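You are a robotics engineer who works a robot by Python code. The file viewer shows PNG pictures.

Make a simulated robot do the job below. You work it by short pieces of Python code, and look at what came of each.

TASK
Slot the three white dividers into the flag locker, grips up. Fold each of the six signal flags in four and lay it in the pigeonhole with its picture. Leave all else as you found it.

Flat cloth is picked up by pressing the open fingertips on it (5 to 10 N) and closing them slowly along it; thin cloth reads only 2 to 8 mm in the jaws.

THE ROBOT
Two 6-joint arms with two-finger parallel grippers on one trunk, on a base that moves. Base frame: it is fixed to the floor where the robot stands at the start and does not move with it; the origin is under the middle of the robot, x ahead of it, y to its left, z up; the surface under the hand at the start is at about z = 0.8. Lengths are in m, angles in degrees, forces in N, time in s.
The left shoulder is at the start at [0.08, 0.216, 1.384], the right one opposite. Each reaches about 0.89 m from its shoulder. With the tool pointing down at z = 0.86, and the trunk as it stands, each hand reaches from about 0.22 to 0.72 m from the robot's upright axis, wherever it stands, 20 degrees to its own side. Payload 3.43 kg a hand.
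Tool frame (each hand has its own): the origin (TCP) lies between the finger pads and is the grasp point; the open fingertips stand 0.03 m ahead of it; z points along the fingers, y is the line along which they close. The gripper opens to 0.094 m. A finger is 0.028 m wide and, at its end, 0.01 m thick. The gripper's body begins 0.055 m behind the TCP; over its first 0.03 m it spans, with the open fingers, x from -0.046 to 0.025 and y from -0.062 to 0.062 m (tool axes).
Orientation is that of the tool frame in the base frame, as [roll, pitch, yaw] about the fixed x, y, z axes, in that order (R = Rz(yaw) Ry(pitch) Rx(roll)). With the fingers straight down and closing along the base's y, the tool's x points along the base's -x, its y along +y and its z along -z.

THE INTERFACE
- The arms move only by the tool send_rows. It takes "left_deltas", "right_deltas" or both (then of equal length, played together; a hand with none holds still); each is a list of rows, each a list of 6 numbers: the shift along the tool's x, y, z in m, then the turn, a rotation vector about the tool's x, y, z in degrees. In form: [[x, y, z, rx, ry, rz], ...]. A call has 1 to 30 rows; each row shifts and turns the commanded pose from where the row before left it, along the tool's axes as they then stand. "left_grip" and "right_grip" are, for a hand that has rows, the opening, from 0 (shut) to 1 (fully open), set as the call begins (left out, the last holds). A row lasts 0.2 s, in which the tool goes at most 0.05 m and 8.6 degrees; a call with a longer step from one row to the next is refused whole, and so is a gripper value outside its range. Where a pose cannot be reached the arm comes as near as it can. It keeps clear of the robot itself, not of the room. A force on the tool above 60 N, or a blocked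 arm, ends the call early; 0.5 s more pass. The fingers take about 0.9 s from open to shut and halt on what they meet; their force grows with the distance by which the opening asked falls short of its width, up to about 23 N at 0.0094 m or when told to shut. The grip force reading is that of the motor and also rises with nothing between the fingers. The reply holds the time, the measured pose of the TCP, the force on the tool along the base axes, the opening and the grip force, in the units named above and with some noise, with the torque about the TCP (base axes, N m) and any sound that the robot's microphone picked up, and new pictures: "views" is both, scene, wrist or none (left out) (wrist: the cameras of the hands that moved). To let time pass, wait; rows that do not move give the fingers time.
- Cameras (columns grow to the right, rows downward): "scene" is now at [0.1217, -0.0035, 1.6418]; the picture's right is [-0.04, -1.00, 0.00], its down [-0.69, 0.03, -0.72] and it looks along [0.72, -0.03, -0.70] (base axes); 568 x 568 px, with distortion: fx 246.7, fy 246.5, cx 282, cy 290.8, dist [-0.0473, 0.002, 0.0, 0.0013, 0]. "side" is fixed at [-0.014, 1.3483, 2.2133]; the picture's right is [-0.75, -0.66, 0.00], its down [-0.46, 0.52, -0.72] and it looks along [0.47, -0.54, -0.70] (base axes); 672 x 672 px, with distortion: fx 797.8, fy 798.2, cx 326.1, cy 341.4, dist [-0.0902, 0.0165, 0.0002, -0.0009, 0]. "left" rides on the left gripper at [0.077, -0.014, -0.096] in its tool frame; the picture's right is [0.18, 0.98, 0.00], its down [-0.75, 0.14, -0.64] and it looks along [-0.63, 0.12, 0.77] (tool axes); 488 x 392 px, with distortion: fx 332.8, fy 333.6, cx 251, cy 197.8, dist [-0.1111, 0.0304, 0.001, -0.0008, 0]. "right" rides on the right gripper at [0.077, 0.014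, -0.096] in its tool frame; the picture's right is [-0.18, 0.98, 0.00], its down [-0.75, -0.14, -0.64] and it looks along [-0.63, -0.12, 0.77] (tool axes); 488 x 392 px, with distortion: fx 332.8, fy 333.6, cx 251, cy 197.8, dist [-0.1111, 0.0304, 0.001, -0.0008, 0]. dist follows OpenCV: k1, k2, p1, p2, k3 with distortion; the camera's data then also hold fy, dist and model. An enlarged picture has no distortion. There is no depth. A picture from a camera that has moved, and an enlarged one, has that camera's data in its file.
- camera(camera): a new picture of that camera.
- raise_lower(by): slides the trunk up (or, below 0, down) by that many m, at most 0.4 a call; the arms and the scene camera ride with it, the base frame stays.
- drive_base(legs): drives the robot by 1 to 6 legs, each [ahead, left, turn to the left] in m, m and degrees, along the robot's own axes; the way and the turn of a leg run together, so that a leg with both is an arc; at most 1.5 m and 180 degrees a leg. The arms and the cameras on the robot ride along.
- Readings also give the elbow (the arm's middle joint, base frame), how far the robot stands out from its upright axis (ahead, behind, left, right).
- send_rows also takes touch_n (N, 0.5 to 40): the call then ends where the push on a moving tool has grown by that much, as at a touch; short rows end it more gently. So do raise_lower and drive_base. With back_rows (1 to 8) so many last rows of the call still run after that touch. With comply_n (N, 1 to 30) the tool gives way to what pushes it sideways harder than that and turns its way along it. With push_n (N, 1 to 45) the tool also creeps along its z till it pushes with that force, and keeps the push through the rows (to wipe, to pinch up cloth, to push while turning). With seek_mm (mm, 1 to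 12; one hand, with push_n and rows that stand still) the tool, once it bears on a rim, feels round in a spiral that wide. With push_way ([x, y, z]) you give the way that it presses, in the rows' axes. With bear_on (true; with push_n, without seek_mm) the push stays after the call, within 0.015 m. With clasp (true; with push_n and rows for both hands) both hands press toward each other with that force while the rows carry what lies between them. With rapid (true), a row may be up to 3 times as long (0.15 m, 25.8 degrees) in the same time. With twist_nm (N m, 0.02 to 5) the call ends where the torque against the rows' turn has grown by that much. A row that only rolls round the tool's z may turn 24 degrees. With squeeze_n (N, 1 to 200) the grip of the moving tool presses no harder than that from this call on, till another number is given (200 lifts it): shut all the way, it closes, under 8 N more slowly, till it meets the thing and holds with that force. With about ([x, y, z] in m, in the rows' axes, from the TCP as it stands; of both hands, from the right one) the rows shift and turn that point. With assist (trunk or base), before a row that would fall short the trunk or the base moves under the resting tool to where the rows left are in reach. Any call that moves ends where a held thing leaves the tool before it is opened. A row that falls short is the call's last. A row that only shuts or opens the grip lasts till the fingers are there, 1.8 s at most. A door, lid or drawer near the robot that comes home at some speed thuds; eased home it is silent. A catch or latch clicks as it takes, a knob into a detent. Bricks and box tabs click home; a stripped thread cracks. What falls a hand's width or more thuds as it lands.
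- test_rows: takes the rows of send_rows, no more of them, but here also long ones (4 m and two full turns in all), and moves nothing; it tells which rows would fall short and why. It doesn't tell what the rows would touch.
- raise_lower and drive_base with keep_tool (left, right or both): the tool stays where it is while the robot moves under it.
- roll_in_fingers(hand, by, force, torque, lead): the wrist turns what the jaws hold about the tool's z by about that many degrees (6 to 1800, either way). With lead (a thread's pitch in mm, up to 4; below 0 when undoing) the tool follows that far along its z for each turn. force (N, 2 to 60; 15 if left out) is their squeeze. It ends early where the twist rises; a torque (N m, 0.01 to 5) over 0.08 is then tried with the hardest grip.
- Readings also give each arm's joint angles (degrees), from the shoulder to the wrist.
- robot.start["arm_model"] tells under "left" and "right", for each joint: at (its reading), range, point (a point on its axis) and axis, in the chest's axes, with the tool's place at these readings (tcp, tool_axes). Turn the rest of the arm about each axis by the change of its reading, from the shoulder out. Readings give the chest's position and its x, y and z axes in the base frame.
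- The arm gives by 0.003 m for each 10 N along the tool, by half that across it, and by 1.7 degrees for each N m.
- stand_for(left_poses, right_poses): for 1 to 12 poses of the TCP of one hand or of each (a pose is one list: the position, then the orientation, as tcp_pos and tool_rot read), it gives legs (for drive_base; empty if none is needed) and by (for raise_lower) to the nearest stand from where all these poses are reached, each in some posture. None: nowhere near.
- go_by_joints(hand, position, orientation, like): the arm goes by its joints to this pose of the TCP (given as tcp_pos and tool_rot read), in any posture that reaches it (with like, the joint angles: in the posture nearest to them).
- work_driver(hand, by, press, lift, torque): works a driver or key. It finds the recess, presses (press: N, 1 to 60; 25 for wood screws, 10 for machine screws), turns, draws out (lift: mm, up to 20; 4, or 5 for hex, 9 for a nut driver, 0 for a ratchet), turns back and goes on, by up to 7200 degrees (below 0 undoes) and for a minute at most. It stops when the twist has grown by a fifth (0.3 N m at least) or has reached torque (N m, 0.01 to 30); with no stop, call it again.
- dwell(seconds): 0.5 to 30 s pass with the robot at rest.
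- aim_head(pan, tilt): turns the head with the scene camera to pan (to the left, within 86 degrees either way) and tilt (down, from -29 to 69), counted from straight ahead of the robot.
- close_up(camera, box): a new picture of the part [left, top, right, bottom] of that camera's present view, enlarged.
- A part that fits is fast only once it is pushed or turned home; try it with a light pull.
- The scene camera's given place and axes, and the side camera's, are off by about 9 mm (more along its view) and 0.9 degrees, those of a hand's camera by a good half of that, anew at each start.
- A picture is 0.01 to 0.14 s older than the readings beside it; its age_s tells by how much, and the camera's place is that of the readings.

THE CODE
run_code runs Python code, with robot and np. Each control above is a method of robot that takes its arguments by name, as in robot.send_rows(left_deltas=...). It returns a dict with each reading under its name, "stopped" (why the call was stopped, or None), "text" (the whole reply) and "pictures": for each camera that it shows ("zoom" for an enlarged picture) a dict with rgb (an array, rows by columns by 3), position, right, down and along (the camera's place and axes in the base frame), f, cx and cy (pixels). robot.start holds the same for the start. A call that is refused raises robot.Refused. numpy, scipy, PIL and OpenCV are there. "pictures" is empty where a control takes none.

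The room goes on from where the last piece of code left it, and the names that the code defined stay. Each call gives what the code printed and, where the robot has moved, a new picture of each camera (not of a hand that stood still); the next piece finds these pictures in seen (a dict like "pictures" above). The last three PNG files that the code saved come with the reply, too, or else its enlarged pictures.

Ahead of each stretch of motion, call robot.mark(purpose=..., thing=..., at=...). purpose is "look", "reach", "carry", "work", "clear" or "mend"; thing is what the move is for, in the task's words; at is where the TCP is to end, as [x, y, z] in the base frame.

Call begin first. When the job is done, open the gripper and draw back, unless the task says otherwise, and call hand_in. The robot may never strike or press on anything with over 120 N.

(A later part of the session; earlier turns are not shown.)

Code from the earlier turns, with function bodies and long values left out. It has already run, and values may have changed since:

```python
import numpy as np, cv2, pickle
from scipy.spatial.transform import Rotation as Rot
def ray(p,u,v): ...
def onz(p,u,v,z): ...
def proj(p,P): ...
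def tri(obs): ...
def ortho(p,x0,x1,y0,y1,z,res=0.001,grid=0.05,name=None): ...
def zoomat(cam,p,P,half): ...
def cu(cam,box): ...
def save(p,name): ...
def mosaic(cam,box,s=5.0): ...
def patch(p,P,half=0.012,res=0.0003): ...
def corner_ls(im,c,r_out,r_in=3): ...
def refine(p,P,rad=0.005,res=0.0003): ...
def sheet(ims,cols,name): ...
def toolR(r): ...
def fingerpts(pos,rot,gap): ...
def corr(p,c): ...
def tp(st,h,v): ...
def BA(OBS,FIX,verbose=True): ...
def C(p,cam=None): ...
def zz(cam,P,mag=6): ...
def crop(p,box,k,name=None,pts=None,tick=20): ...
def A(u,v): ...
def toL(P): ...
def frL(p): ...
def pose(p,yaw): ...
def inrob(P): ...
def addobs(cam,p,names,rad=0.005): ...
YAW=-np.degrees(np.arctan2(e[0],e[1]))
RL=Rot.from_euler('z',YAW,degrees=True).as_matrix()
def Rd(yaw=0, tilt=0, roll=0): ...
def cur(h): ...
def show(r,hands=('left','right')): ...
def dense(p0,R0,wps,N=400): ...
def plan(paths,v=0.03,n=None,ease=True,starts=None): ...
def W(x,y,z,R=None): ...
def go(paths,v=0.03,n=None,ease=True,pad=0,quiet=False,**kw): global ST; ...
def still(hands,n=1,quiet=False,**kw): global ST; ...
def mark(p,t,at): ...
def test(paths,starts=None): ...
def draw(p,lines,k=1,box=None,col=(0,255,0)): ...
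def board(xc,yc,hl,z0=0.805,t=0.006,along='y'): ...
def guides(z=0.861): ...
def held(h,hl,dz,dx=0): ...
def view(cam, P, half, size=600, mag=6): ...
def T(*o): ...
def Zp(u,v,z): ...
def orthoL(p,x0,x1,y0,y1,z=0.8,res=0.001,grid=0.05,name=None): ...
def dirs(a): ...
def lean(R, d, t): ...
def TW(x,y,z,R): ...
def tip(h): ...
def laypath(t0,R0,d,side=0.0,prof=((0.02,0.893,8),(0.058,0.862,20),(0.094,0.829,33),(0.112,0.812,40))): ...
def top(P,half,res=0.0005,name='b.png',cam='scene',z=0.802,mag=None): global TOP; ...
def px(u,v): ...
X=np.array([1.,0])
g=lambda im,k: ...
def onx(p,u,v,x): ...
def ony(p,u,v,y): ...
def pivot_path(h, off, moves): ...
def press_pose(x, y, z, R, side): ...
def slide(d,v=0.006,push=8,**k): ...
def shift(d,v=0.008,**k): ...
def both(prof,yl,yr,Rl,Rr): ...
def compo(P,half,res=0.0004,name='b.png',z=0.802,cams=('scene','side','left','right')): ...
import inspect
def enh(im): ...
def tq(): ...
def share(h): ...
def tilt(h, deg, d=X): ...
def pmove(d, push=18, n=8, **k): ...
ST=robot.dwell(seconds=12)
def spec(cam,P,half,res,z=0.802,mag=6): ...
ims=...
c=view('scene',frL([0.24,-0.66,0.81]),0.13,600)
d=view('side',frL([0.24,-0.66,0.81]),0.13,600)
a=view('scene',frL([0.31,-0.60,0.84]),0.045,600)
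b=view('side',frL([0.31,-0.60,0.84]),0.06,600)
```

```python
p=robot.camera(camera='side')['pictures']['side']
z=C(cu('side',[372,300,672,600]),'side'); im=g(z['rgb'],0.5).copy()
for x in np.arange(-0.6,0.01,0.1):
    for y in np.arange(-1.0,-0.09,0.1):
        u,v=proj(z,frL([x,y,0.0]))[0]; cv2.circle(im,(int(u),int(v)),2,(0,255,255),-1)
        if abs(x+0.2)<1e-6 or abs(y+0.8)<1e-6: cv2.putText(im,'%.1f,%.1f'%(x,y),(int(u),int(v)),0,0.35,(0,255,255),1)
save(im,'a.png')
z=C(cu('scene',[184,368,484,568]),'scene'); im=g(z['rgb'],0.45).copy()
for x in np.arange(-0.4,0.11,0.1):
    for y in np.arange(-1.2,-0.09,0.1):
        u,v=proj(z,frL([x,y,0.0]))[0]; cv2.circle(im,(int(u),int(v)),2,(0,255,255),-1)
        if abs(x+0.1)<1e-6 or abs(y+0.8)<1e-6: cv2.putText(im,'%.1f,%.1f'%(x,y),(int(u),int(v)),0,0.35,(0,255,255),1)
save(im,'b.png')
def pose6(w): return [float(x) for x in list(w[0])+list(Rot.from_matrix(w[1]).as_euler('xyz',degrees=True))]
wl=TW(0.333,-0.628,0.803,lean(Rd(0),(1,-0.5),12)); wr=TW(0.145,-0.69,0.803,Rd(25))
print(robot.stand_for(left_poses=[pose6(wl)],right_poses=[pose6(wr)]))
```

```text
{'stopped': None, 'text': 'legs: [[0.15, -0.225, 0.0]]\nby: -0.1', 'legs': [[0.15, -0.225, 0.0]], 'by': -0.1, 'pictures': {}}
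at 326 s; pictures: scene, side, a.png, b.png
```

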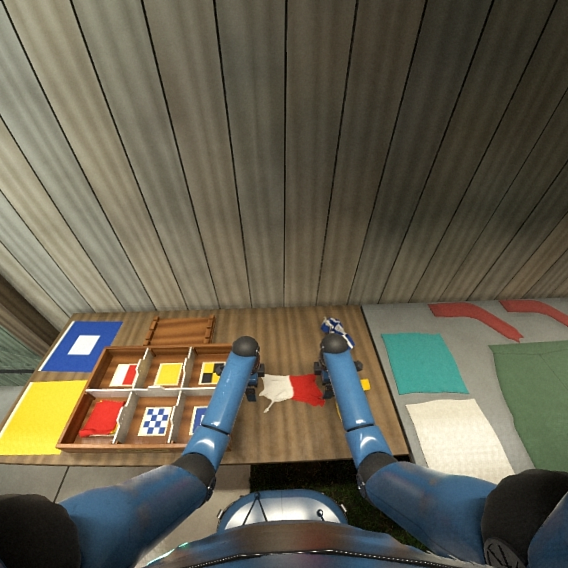

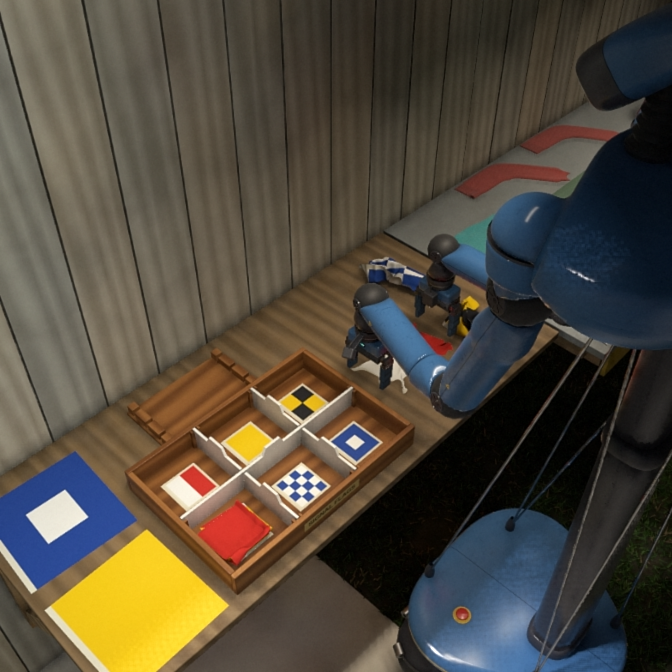

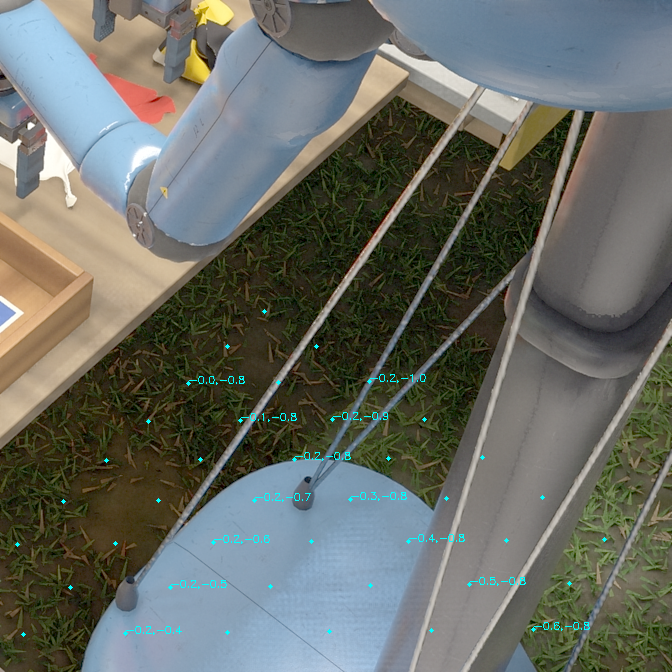

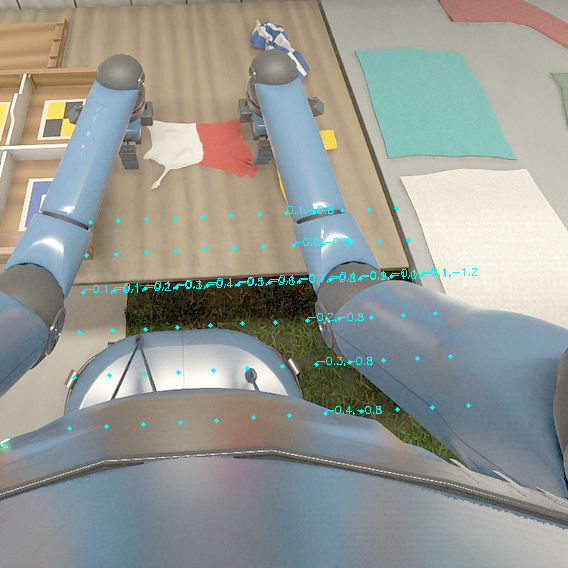

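```python
from scipy.optimize import least_squares
AM=robot.start['arm_model']
def fk(h,q):
    m=AM[h]; R=np.eye(3); t=np.zeros(3); pts=[]
    for i in range(7):
        ax=np.array(m['axis'][i]); p=np.array(m['point'][i]); pts.append(R@p+t)
        if np.linalg.norm(ax)<0.5: continue
        Ri=Rot.from_rotvec(ax/np.linalg.norm(ax)*np.radians(q[i]-m['at'][i])).as_matrix()
        t=R@(p-Ri@p)+t; R=R@Ri
    return R@np.array(m['tcp'])+t, R@np.array(m['tool_axes']).T, pts
def chest(bx,by,hd,H): return frL([bx,by,H]), Rot.from_euler('z',YAW+hd,degrees=True).as_matrix()
def nowstand():
    c=toL(ST['chest position']); return (c[0],c[1],ST['robot x, y, heading'][2]-YAW,c[2])
def ik(h,w,stand,q0=None):
    c,Rc=chest(*stand); p=Rc.T@(w[0]-c); R=Rc.T@w[1]
    q0=np.array(ST[h+'_joint angles'] if q0 is None else q0,float); idx=[0,1,3,4,5,6]
    rg=np.array(AM[h]['range'])[idx]
    def f(x):
        q=np.zeros(7); q[idx]=x; pp,RR,_=fk(h,q)
        return np.r_[(pp-p)*10,Rot.from_matrix(RR.T@R).as_rotvec()]
    s=least_squares(f,np.clip(q0[idx],rg[:,0]+.01,rg[:,1]-.01),bounds=(rg[:,0],rg[:,1])); q=np.zeros(7); q[idx]=s.x
    pts=fk(h,q)[2]
    return q,np.linalg.norm(s.fun[:3])/10,np.degrees(np.linalg.norm(s.fun[3:])),toL(c+Rc@pts[3])
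def chk(h,ws,stand,q0=None):
    for w in ws:
        q0,e,a,el=ik(h,w,stand,q0); print(h,toL(w[0]).round(3),'J',q0.round(0)[[0,1,3,4,5,6]],'err %.3f %.1f'%(e,a),'elbow',el.round(2))
    return q0
print(nowstand()); chk('left',[cur('left')],nowstand()); print(ST['left_joint angles'])
for stand in [(-0.42,-0.46,-28,1.30),(-0.41,-0.46,-22,1.27)]:
    print(stand)
    for t in (8,15): chk('left',[TW(0.333,-0.628,0.803,lean(Rd(0),(1,-0.3),t))],stand)
    chk('right',[TW(0.145,-0.69,0.803,Rd(25))],stand)
    chk('left',[TW(0.14,-0.40,1.07,Rd(90)),TW(0.26,-0.40,0.93,Rd(90)),TW(0.13,-0.40,0.812,lean(Rd(90),X,40))],stand,[-20,20,0,70,0,-90,60])
    chk('right',[TW(0.14,-0.62,1.07,Rd(90)),TW(0.26,-0.62,0.93,Rd(90)),TW(0.13,-0.62,0.812,lean(Rd(90),X,40))],stand)
```

```text
(np.float64(-0.47394016877011014), np.float64(-0.41279885215173323), np.float64(-0.18424248005493826), np.float64(1.4207999999999998))
left [ 0.018 -0.324  0.863] J [-17.  12.  83.   0. -96. -73.] err 0.000 0.0 elbow [-0.28 -0.23  1.07]
[-17.1, 12.5, 0.0, 83.0, 0.3, -96.1, -72.9]
(-0.42, -0.46, -28, 1.3)
left [ 0.329 -0.627  0.833] J [ -2.  61.  12.  -2. -66.  30.] err 0.000 0.3 elbow [ 0.04 -0.47  1.16]
left [ 0.326 -0.626  0.832] J [ -2.  47.  41.  -4. -73.  31.] err 0.000 0.0 elbow [ 0.   -0.45  1.08]
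right [ 0.145 -0.69   0.833] J [-28.  44.  48.   0. -92. -25.] err 0.000 0.0 elbow [-0.17 -0.69  1.06]
left [ 0.14 -0.4   1.1 ] J [  14.   12.  145.   -0. -115.  103.] err 0.023 41.9 elbow [-0.14 -0.33  0.95]
left [ 0.26 -0.4   0.96] J [  18.   28.   98.   -0. -115.  100.] err 0.008 11.0 elbow [-0.05 -0.34  1.  ]
left [ 0.111 -0.4    0.835] J [  6. -17. 122. -15. -68. 113.] err 0.000 0.0 elbow [-0.31 -0.28  0.94]
right [ 0.14 -0.62  1.1 ] J [ -35.   46.   90.    0. -115.  -83.] err 0.018 21.0 elbow [-0.16 -0.66  1.08]
right [ 0.26 -0.62  0.96] J [-33.  73.  12.   0. -75. -85.] err 0.009 9.9 elbow [-0.1  -0.65  1.23]
right [ 0.111 -0.62   0.835] J [-41.  64.   2. -19. -73. -63.] err 0.040 44.5 elbow [-0.12 -0.61  1.18]
(-0.41, -0.46, -22, 1.27)
left [ 0.329 -0.627  0.833] J [ -9.  64.  12.  -2. -68.  31.] err 0.001 1.0 elbow [ 0.04 -0.46  1.15]
left [ 0.326 -0.626  0.832] J [ -9.  50.  40.  -4. -76.  32.] err 0.000 0.0 elbow [ 0.   -0.45  1.07]
right [ 0.145 -0.69   0.833] J [ -22.   36.   67.    0. -103.  -25.] err 0.000 0.0 elbow [-0.17 -0.69  1.  ]
left [ 0.14 -0.4   1.1 ] J [   6.   16.  145.   -0. -115.  106.] err 0.025 45.9 elbow [-0.13 -0.33  0.93]
left [ 0.26 -0.4   0.96] J [  10.   30.  100.   -0. -115.  102.] err 0.011 14.8 elbow [-0.05 -0.33  0.97]
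left [ 0.111 -0.4    0.835] J [ -3. -14. 125. -16. -75. 114.] err 0.000 0.0 elbow [-0.3  -0.27  0.91]
right [ 0.14 -0.62  1.1 ] J [ -29.   40.  106.    0. -115.  -83.] err 0.020 31.3 elbow [-0.16 -0.66  1.02]
right [ 0.26 -0.62  0.96] J [-28.  75.  12.   0. -87. -84.] err 0.001 1.1 elbow [-0.06 -0.65  1.21]
right [ 0.111 -0.62   0.835] J [-37.  66.   2. -20. -85. -61.] err 0.047 54.6 elbow [-0.08 -0.6   1.16]
at 326 s; pictures: none, as the robot has not moved
```

```python
q0=[-20,20,0,70,0,-90,30]
stand=(-0.40,-0.46,-24,1.36)
chk('left',[TW(0.33,-0.628,0.803,lean(Rd(0),(1,-0.3),15)),TW(0.31,-0.61,0.88,lean(Rd(0),(1,-0.3),15))],stand,q0)
chk('right',[TW(0.145,-0.69,0.803,lean(Rd(25),(1,0.4),12))],stand,[-20,20,0,70,0,-90,-30])
stand=(-0.40,-0.46,-24,1.50)
for h,y,q in (('left',-0.42,[0,20,0,70,0,-90,100]),('right',-0.64,[-20,20,0,70,0,-90,-70])):
    chk(h,[TW(0.16,y,1.09,lean(Rd(90),X,25)),TW(0.27,y,0.93,lean(Rd(90),X,25)),TW(0.135,y,0.812,lean(Rd(90),X,40))],stand,q)
chk('left',[TW(0.2,-0.53,0.802,Rd(0)),TW(0.15,-0.4,0.99,Rd(40))],stand,q0)
```

```text
left [ 0.323 -0.626  0.832] J [ -8.  55.  12.  -5. -53.  34.] err 0.000 0.4 elbow [ 0.03 -0.46  1.18]
left [ 0.303 -0.608  0.909] J [ -7.  38.  59.  -4. -83.  31.] err 0.000 0.0 elbow [-0.02 -0.43  1.1 ]
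right [ 0.139 -0.692  0.832] J [-22.  27.  66.   5. -82. -27.] err 0.000 0.0 elbow [-0.22 -0.7   1.05]
left [ 0.147 -0.42   1.117] J [   1.    2.  125.  -10. -104.  108.] err 0.000 0.0 elbow [-0.19 -0.31  1.14]
left [ 0.257 -0.42   0.957] J [  7.  12.  83.  -7. -71. 108.] err 0.000 0.0 elbow [-0.14 -0.33  1.15]
left [ 0.116 -0.42   0.835] J [ -5. -10.  80. -31. -38. 139.] err 0.000 0.0 elbow [-0.26 -0.28  1.14]
right [ 0.147 -0.64   1.117] J [-30.  24.  94.  -2. -94. -85.] err 0.000 0.0 elbow [-0.23 -0.67  1.18]
right [ 0.257 -0.64   0.957] J [-29.  53.  12.  -3. -39. -83.] err 0.002 1.1 elbow [-0.11 -0.66  1.31]
right [ 0.116 -0.64   0.835] J [ -36.   37.    2. -101.  -17.   20.] err 0.027 9.2 elbow [-0.17 -0.64  1.23]
left [ 0.2   -0.53   0.832] J [ -4.  36.  24.  -0. -60.  28.] err 0.000 0.0 elbow [-0.03 -0.41  1.23]
left [ 0.15 -0.4   1.02] J [   9.   58.    2.   -0. -104.   55.] err 0.039 44.8 elbow [ 0.08 -0.38  1.34]
at 326 s; pictures: none, as the robot has not moved
```

```python
def rebase(w,s_to,s_from=None):
    # pose that, riding along from stand s_from to stand s_to, becomes w
    c1,R1=chest(*(s_from or nowstand())); c2,R2=chest(*s_to); Q=R1@R2.T
    return (c1+Q@(w[0]-c2),Q@w[1])
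SN=(-0.40,-0.46,-24,1.36)
RlN=lean(Rd(0),(1,-0.3),15); RrN=lean(Rd(25),(1,0.4),12)
wl=rebase(W(0.25,-0.585,0.95,RlN),SN); wr=rebase(W(0.085,-0.715,0.95,RrN),SN)
print(toL(wl[0]),toL(wr[0]))
P={'left':[W(0.035,-0.31,0.935,Rd(-60)),wl],'right':[W(0.025,-0.555,0.935,Rd(80)),wr]}
r=test(P)
if r['text'].startswith('every'):
    mark('reach','checked flag (N): its two hoist corners',toL(wl[0]))
    go(P,v=0.04,left_grip=0.32,right_grip=0.45)
    a=view('scene',frL([-0.02,-0.67,0.81]),0.12,600)
    b=view('side',frL([-0.02,-0.67,0.81]),0.12,600)
    c=view('scene',frL([0.22,-0.67,0.81]),0.13,600)
    d=view('side',frL([0.22,-0.67,0.81]),0.13,600)
    sheet([a['rgb'],b['rgb'],c['rgb'],d['rgb']],2,'b.png')
```

```text
[ 0.1712 -0.2647  1.0108] [ 0.0727 -0.4502  1.0108]
every row is in reach
t=330.8 stop=None H=1.421 base=[0.2932, 0.2382, -3.3]
 left L=[ 0.1723 -0.2645  1.0108] rot=[-175.6, 13.9, -158.8] F=[-1.3, -0.6, -4.0] gap=0.0298 gf=0.1 J=[-8.2, 29.7, 0.0, 82.3, -3.7, -97.9, 30.9]
 right L=[ 0.074  -0.4503  1.0102] rot=[-179.7, 11.7, -134.2] F=[1.9, -0.5, 0.3] gap=0.0422 gf=0.0 J=[-18.5, 21.1, 0.0, 96.7, 5.9, -107.3, -28.1]
left joints allow a turn about the tool's z of: [200.0, -140.0]
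right joints allow a turn about the tool's z of: [200.0, -140.0]
at 331 s; pictures: scene, right, left, side, b.png
```

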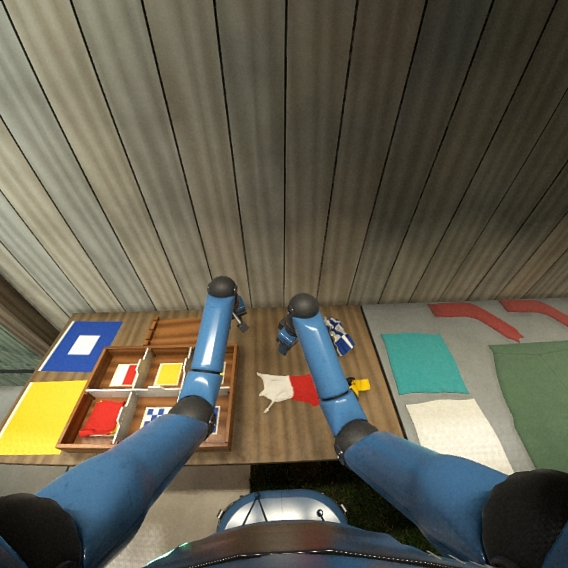

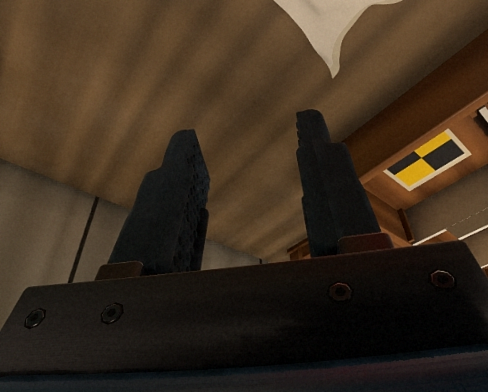

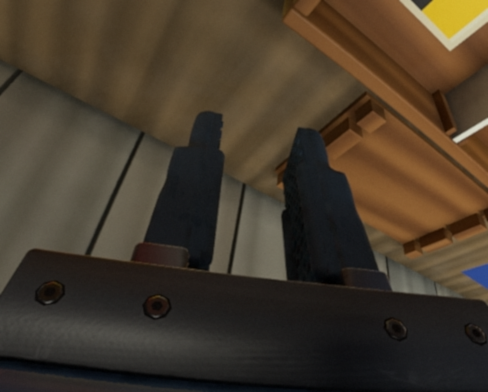

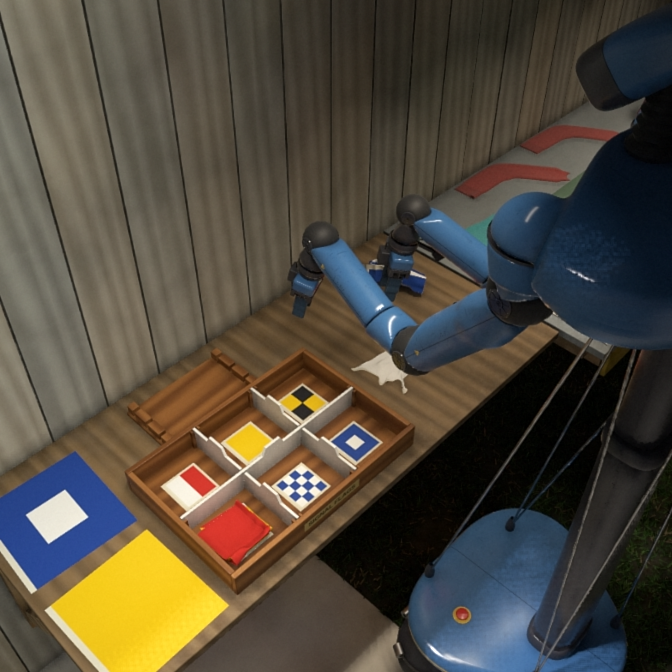

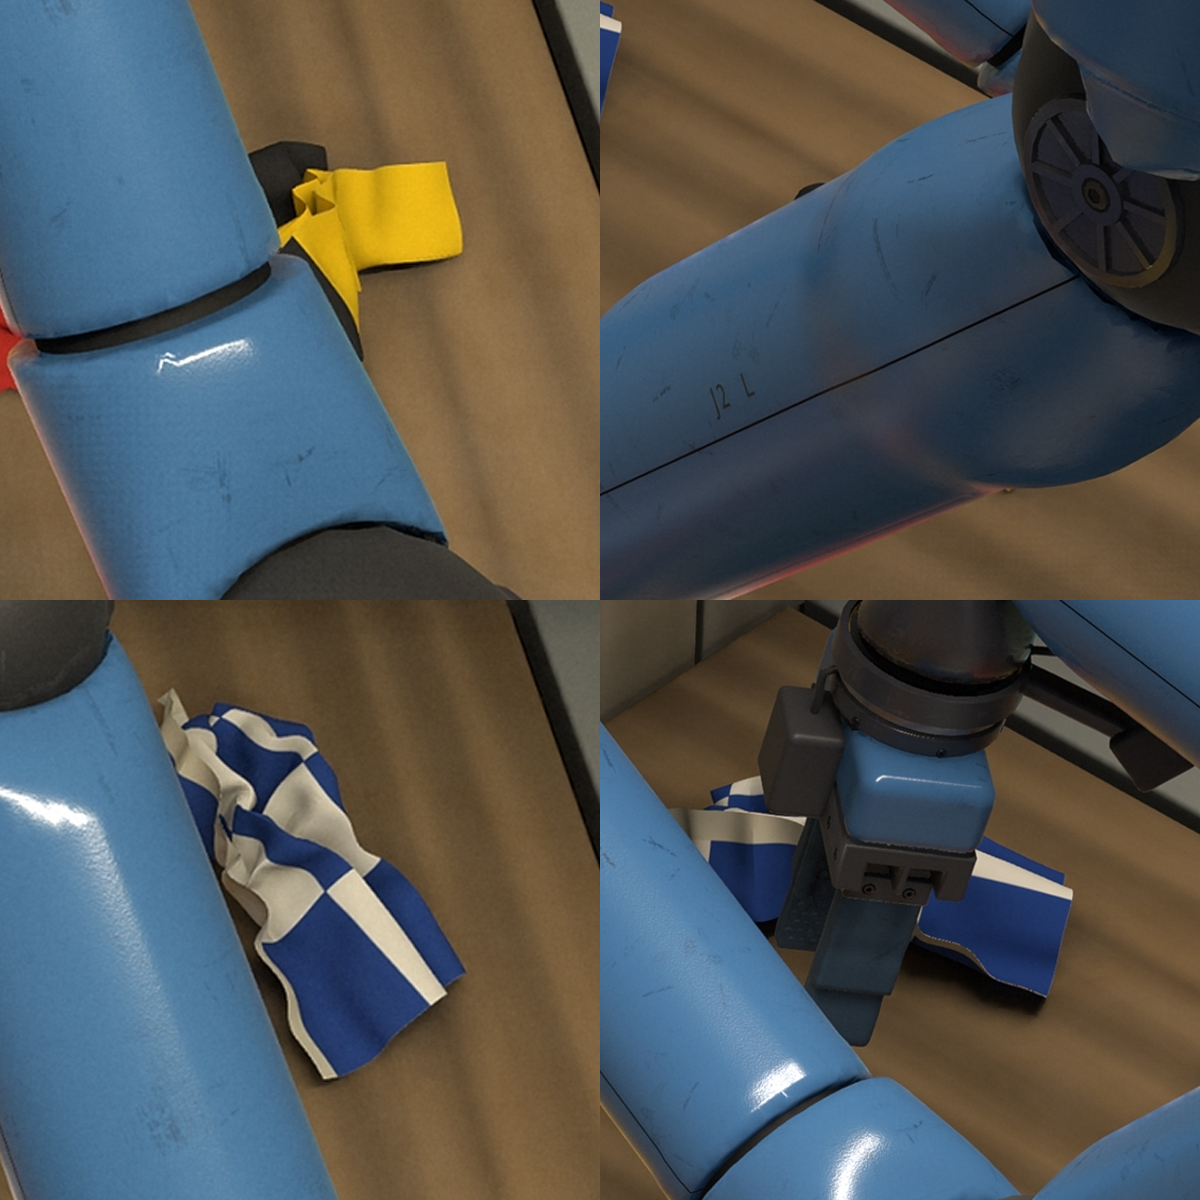

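```python
for uv1,uv2 in [((323,479),(447,396)),((447,393),(472,290)),((465,373),(463,276)),((255,343),(320,334)),((337,477),(449,388))]:
    P,e=tri([(c,*uv1),(d,*uv2)]); print(toL(P),e)
def leg_to(s):
    s0=nowstand(); a=np.radians(s0[2]); dx,dy=s[0]-s0[0],s[1]-s0[1]
    return [float(dx*np.cos(a)+dy*np.sin(a)),float(-dx*np.sin(a)+dy*np.cos(a)),float(s[2]-s0[2])]
lg=leg_to(SN); print(lg)
mark('reach','checked flag (N): its two hoist corners',[0.25,-0.585,0.95])
ST=robot.drive_base(legs=[lg]); show(ST); print(nowstand())
ST=robot.raise_lower(by=-0.06); show(ST); print(nowstand())
```

```text
[ 0.1306 -0.6605  0.8149] [0.0003, 0.0003]
[ 0.1659 -0.7193  0.8182] [0.0006, 0.0006]
[ 0.1805 -0.7323  0.8099] [0.0003, 0.0003]
[ 0.1864 -0.6415  0.8283] [0.0009, 0.0009]
[ 0.1336 -0.667   0.8127] [0.0007, 0.0007]
[0.07369223129934689, -0.04698616502241208, -23.815757519945063]
t=332.6 stop=None H=1.421 base=[0.3527, 0.173, -26.8]
 left L=[ 0.2395 -0.5979  1.0115] rot=[-175.8, 14.2, 177.3] F=[0.0, 0.6, -1.9] gap=0.0298 gf=0.1 J=[-8.4, 29.7, 0.0, 82.4, -4.1, -97.9, 31.0]
 right L=[ 0.0747 -0.7275  1.011 ] rot=[-179.5, 11.7, -158.1] F=[1.3, -0.1, -2.0] gap=0.0422 gf=0.0 J=[-18.5, 21.0, 0.0, 96.7, 5.9, -107.3, -28.1]
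(np.float64(-0.41081315618473), np.float64(-0.47045290909524123), np.float64(-23.68424248005494), np.float64(1.4207999999999998))
t=333.9 stop=None H=1.361 base=[0.3528, 0.1727, -26.8]
 left L=[ 0.2408 -0.5994  0.9516] rot=[-175.8, 14.2, 177.2] F=[-0.4, 1.7, -1.7] gap=0.0298 gf=0.1 J=[-8.3, 29.7, 0.0, 82.4, -4.1, -97.9, 30.9]
 right L=[ 0.0757 -0.7294  0.9509] rot=[-179.6, 11.8, -158.1] F=[2.3, 1.5, -0.1] gap=0.0422 gf=0.2 J=[-18.5, 21.1, 0.0, 96.7, 5.9, -107.3, -28.1]
(np.float64(-0.4098675845183521), np.float64(-0.47310543510335945), np.float64(-23.68424248005494), np.float64(1.3611999999999997))
at 334 s; pictures: scene, right, left, side
```

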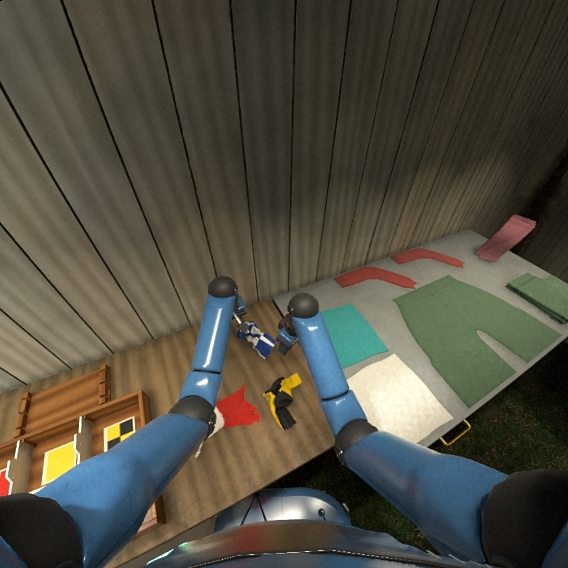

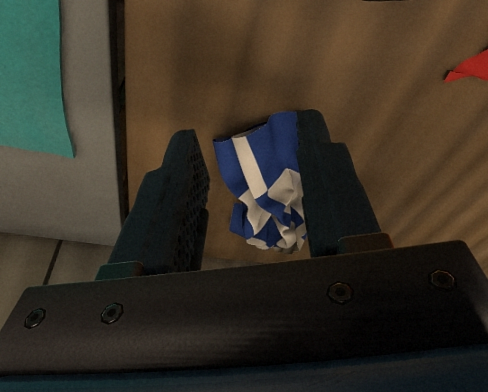

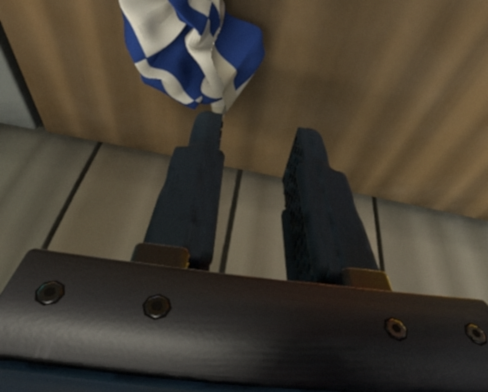

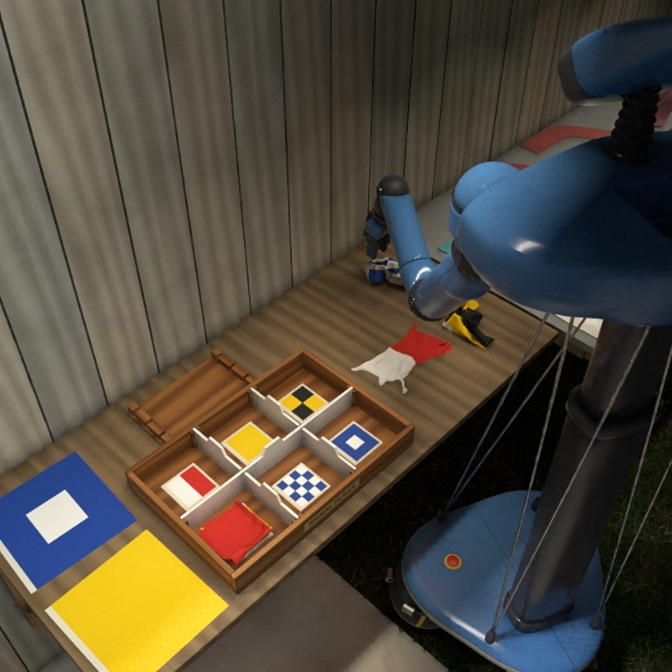

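```python
La=view('scene',frL([-0.03,-0.67,0.81]),0.11,600)
Lb=view('side',frL([-0.03,-0.67,0.81]),0.11,600)
c=view('scene',frL([0.23,-0.66,0.81]),0.13,600)
d=C(cu('left',[100,0,300,160]),'left'); e=C(cu('right',[190,90,350,260]),'right')
sheet([La['rgb'],Lb['rgb']],2,'a.png')
sheet([c['rgb'],cv2.resize(d['rgb'],(600,600)),cv2.resize(g(e['rgb'],0.7),(600,600))],3,'b.png')
```

```text
at 334 s; pictures: a.png, b.png
```

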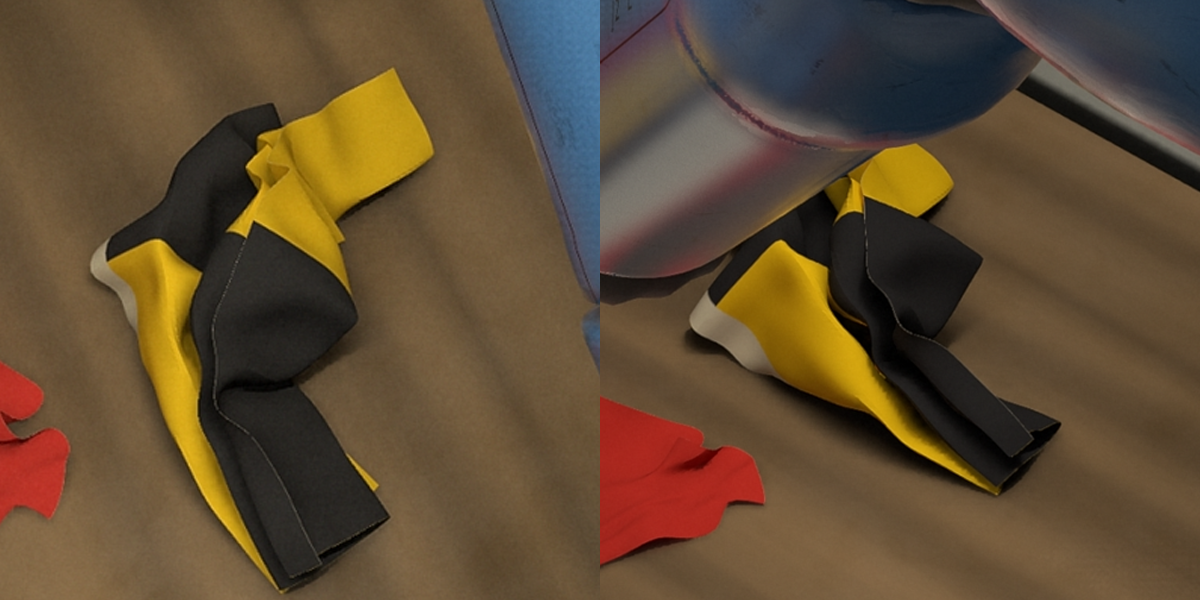

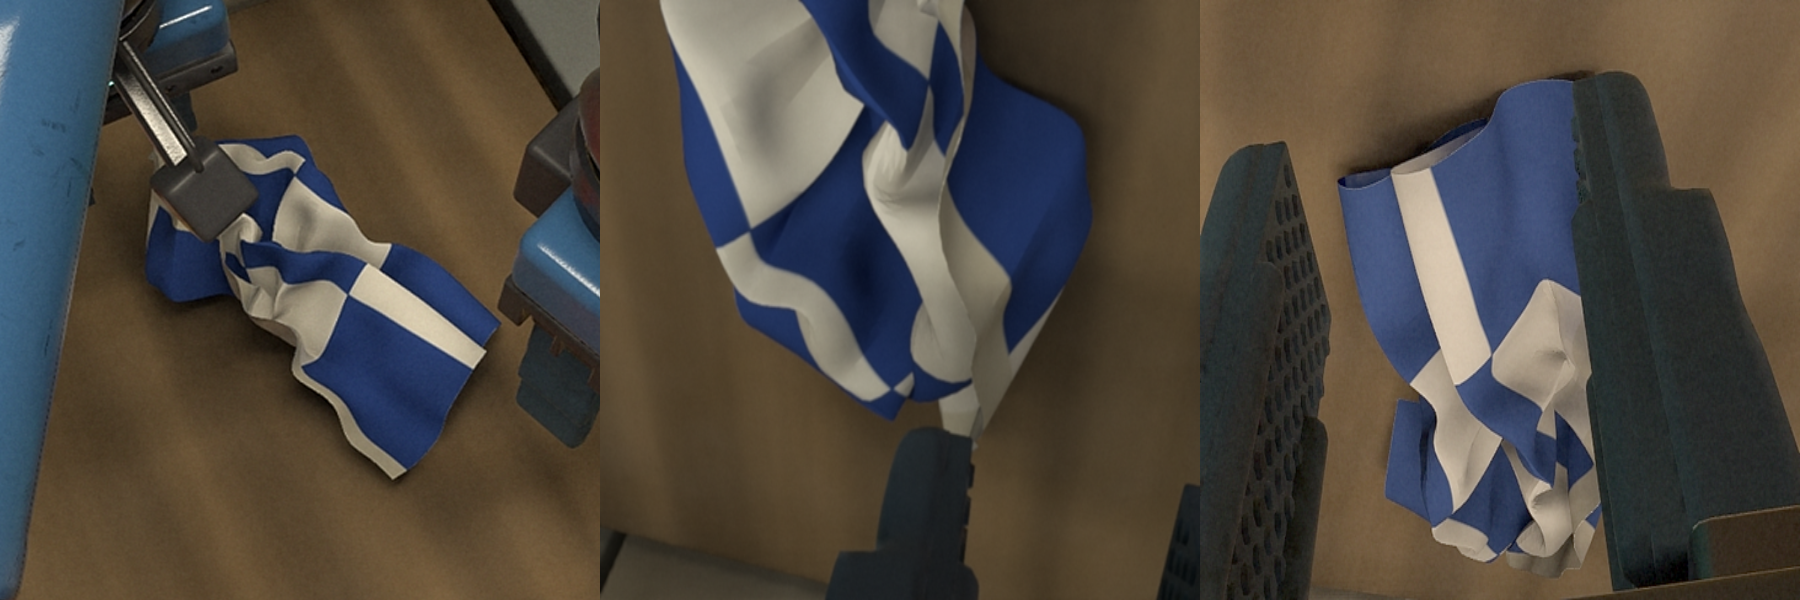

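```python
RrN=Rd(23)
P={'left':[W(0.275,-0.565,0.95,RlN),W(0.30,-0.555,0.935,RlN),W(0.305,-0.555,0.925,RlN)],
   'right':[W(0.115,-0.69,0.92,lean(RrN,(1,.4),5)),TW(0.147,-0.663,0.855,RrN),TW(0.149,-0.6615,0.838,RrN)]}
r=test(P)
if r['text'].startswith('every'):
    mark('reach','checked flag (N): near hoist corner',[0.149,-0.6615,0.868])
    go(P,v=0.03,right_grip=0.39)
    c=view('scene',frL([0.15,-0.66,0.82]),0.06,600); d=view('side',frL([0.15,-0.66,0.82]),0.06,600)
    e=C(cu('right',[150,40,370,216]),'right'); f=view('left',frL([0.32,-0.63,0.82]),0.035,600)
    sheet([c['rgb'],d['rgb'],cv2.resize(g(e['rgb'],0.7),(600,600)),f['rgb']],2,'b.png')
```

```text
every row is in reach
t=335.6 stop=None H=1.361 base=[0.3527, 0.1727, -26.8]
 left L=[ 0.3043 -0.5557  0.9243] rot=[-175.9, 14.2, 177.2] F=[-0.5, 3.3, 0.7] gap=0.0298 gf=0.1 J=[-1.0, 34.9, 0.0, 68.5, -2.2, -88.8, 24.4]
 right L=[ 0.1486 -0.6618  0.8672] rot=[-179.9, 0.0, -159.9] F=[-0.6, 0.0, 1.0] gap=0.0372 gf=0.0 J=[-28.0, 38.7, 0.0, 52.6, -0.2, -91.3, -19.0]
left joints allow a turn about the tool's z of: [190.0, -140.0]
right joints allow a turn about the tool's z of: [190.0, -150.0]
at 336 s; pictures: scene, right, left, side, b.png
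```

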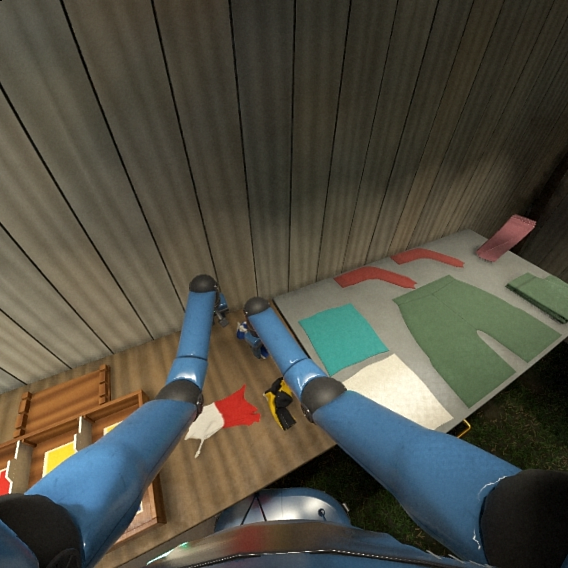

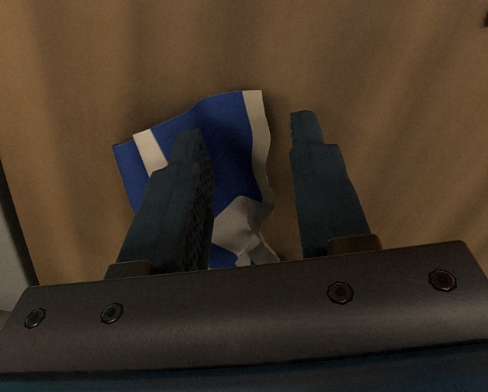

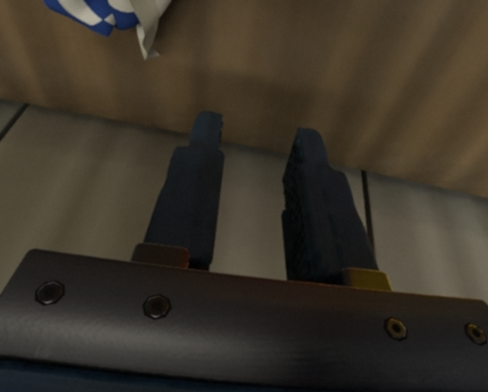

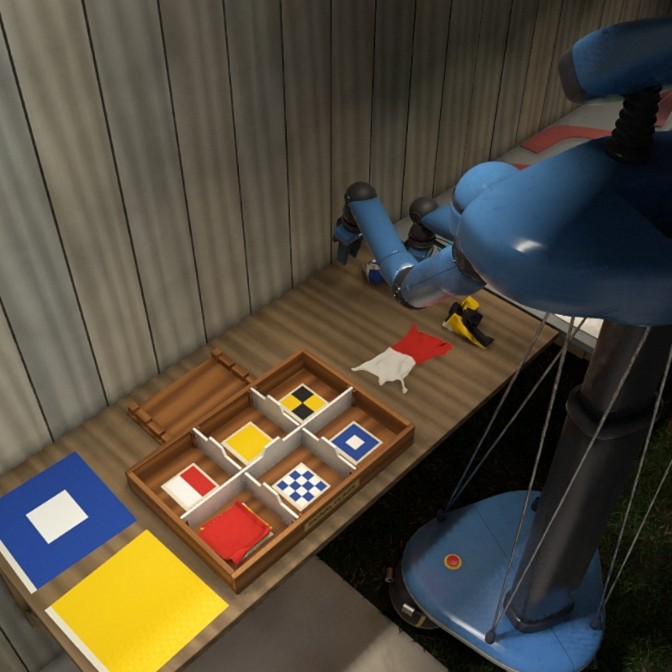

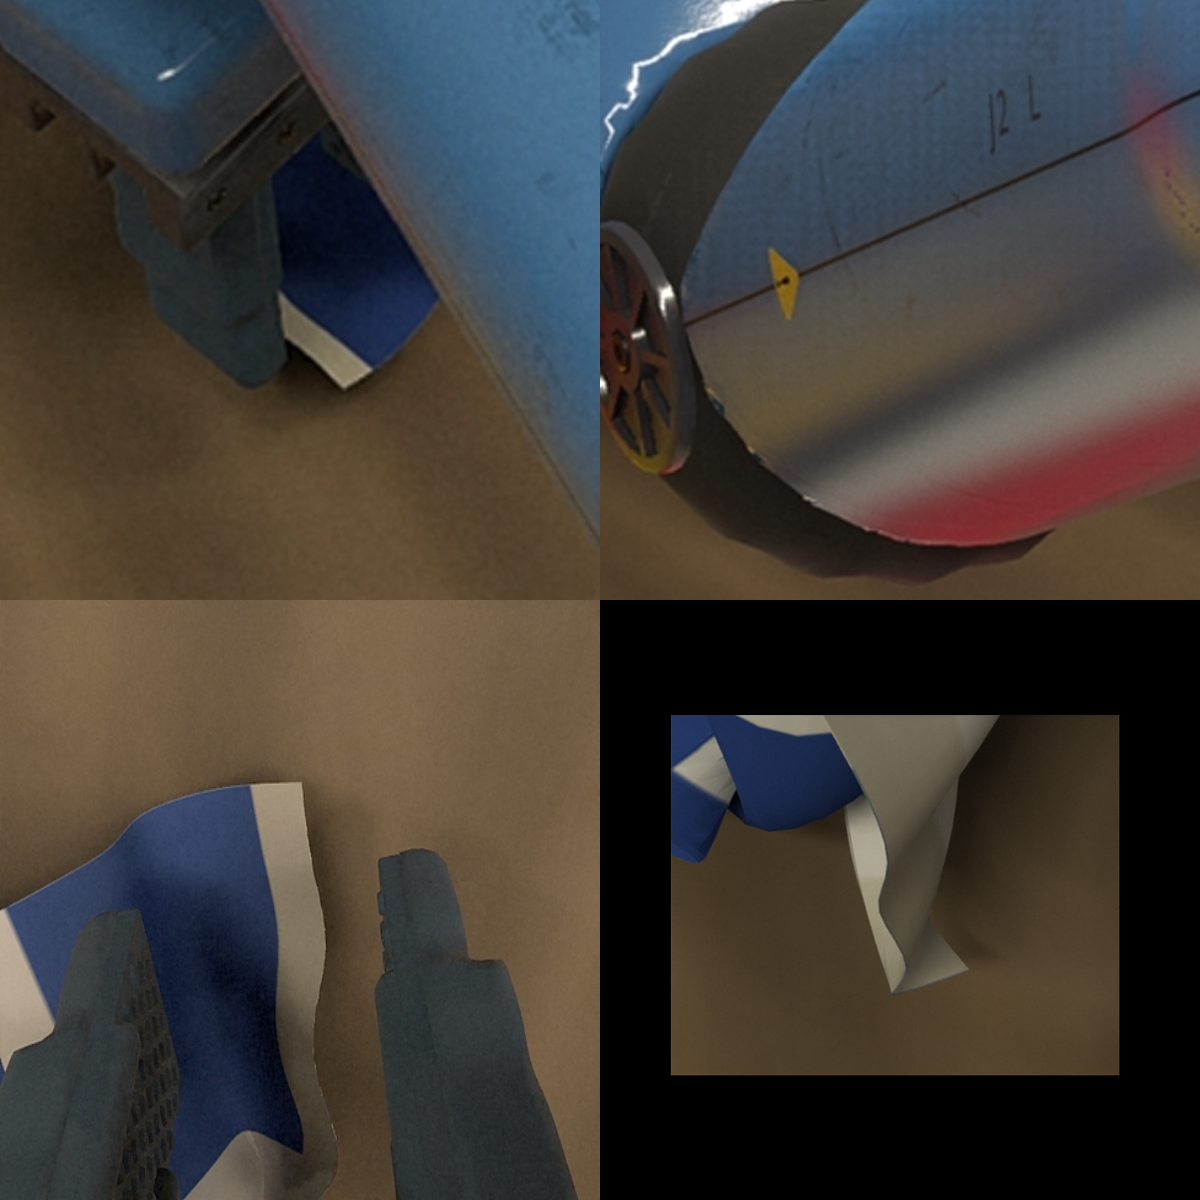

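```python
go({'right':[W(0.1485,-0.6625,0.835,RrN)]},v=0.012,quiet=True)
still(['right'],4,push_n=6,quiet=True)
p1=robot.camera(camera='right')['pictures']['right']['rgb']
still(['right'],7,push_n=6,right_grip=0,squeeze_n=7.5)
e=C(cu('right',[150,40,370,216]),'right'); c=view('scene',frL([0.15,-0.66,0.82]),0.06,600)
sheet([cv2.resize(g(p1[40:216,150:370],0.7),(600,600)),cv2.resize(g(e['rgb'],0.7),(600,600)),c['rgb']],3,'b.png')
```

```text
t=342.7 stop=None H=1.361 base=[0.3528, 0.1727, -26.8]
 right L=[ 0.1491 -0.662   0.8311] rot=[-179.8, 0.0, -160.5] F=[-0.7, -1.6, 6.2] gap=0.0018 gf=7.1 J=[-28.0, 40.5, 0.0, 42.8, -0.2, -83.2, -18.5]
left_mean force: [0.21, 2.36, -0.84]
right_mean force: [-0.44, -1.48, 5.9]
right joints allow a turn about the tool's z of: [190.0, -150.0]
at 343 s; pictures: scene, right, side, b.png
```

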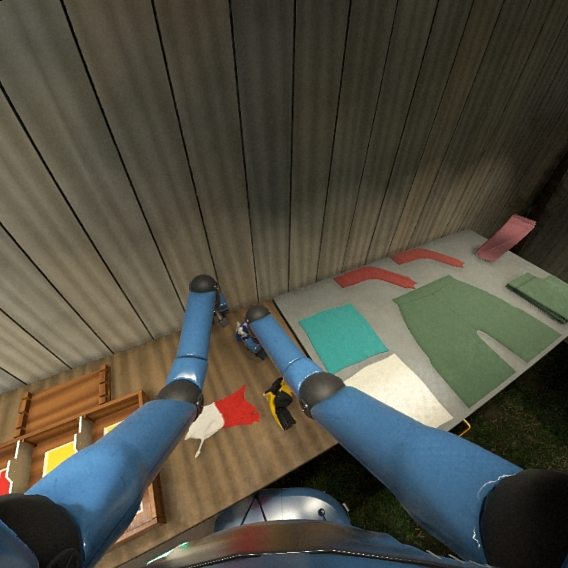

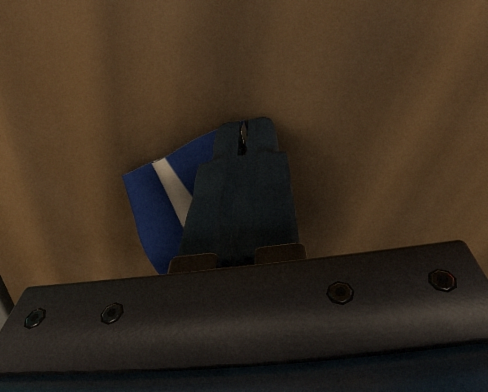

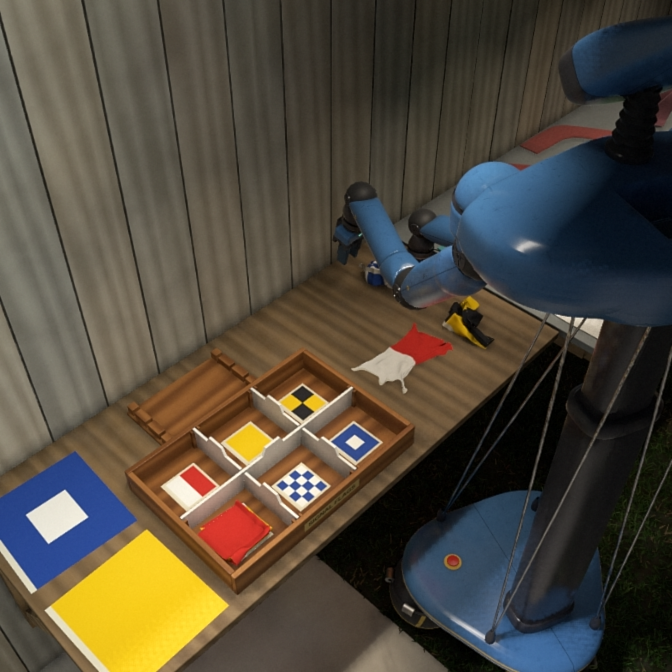

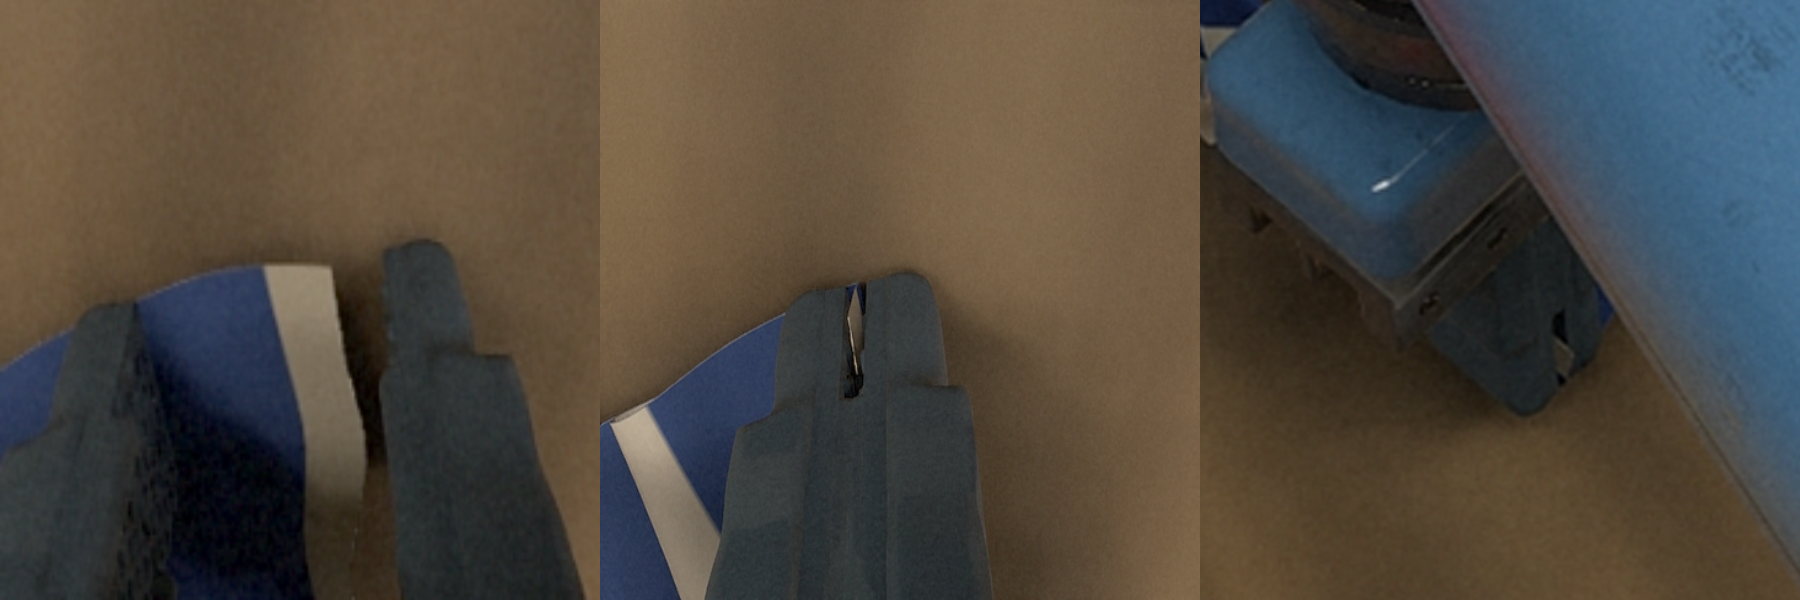

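```python
f=view('left',frL([0.32,-0.63,0.82]),0.04,600); d=view('side',frL([0.32,-0.63,0.82]),0.05,600); c=view('scene',frL([0.32,-0.63,0.82]),0.05,600)
for q in (f,d,c):
    for Pq in ([0.3308,-0.6256,0.812],[0.3284,-0.6309,0.8222]):
        u,v=proj(q,frL(Pq))[0]; cv2.circle(q['rgb'],(int(u),int(v)),4,(255,0,0),1)
sheet([f['rgb'],d['rgb'],c['rgb']],3,'b.png')
```

```text
at 344 s; pictures: b.png
```

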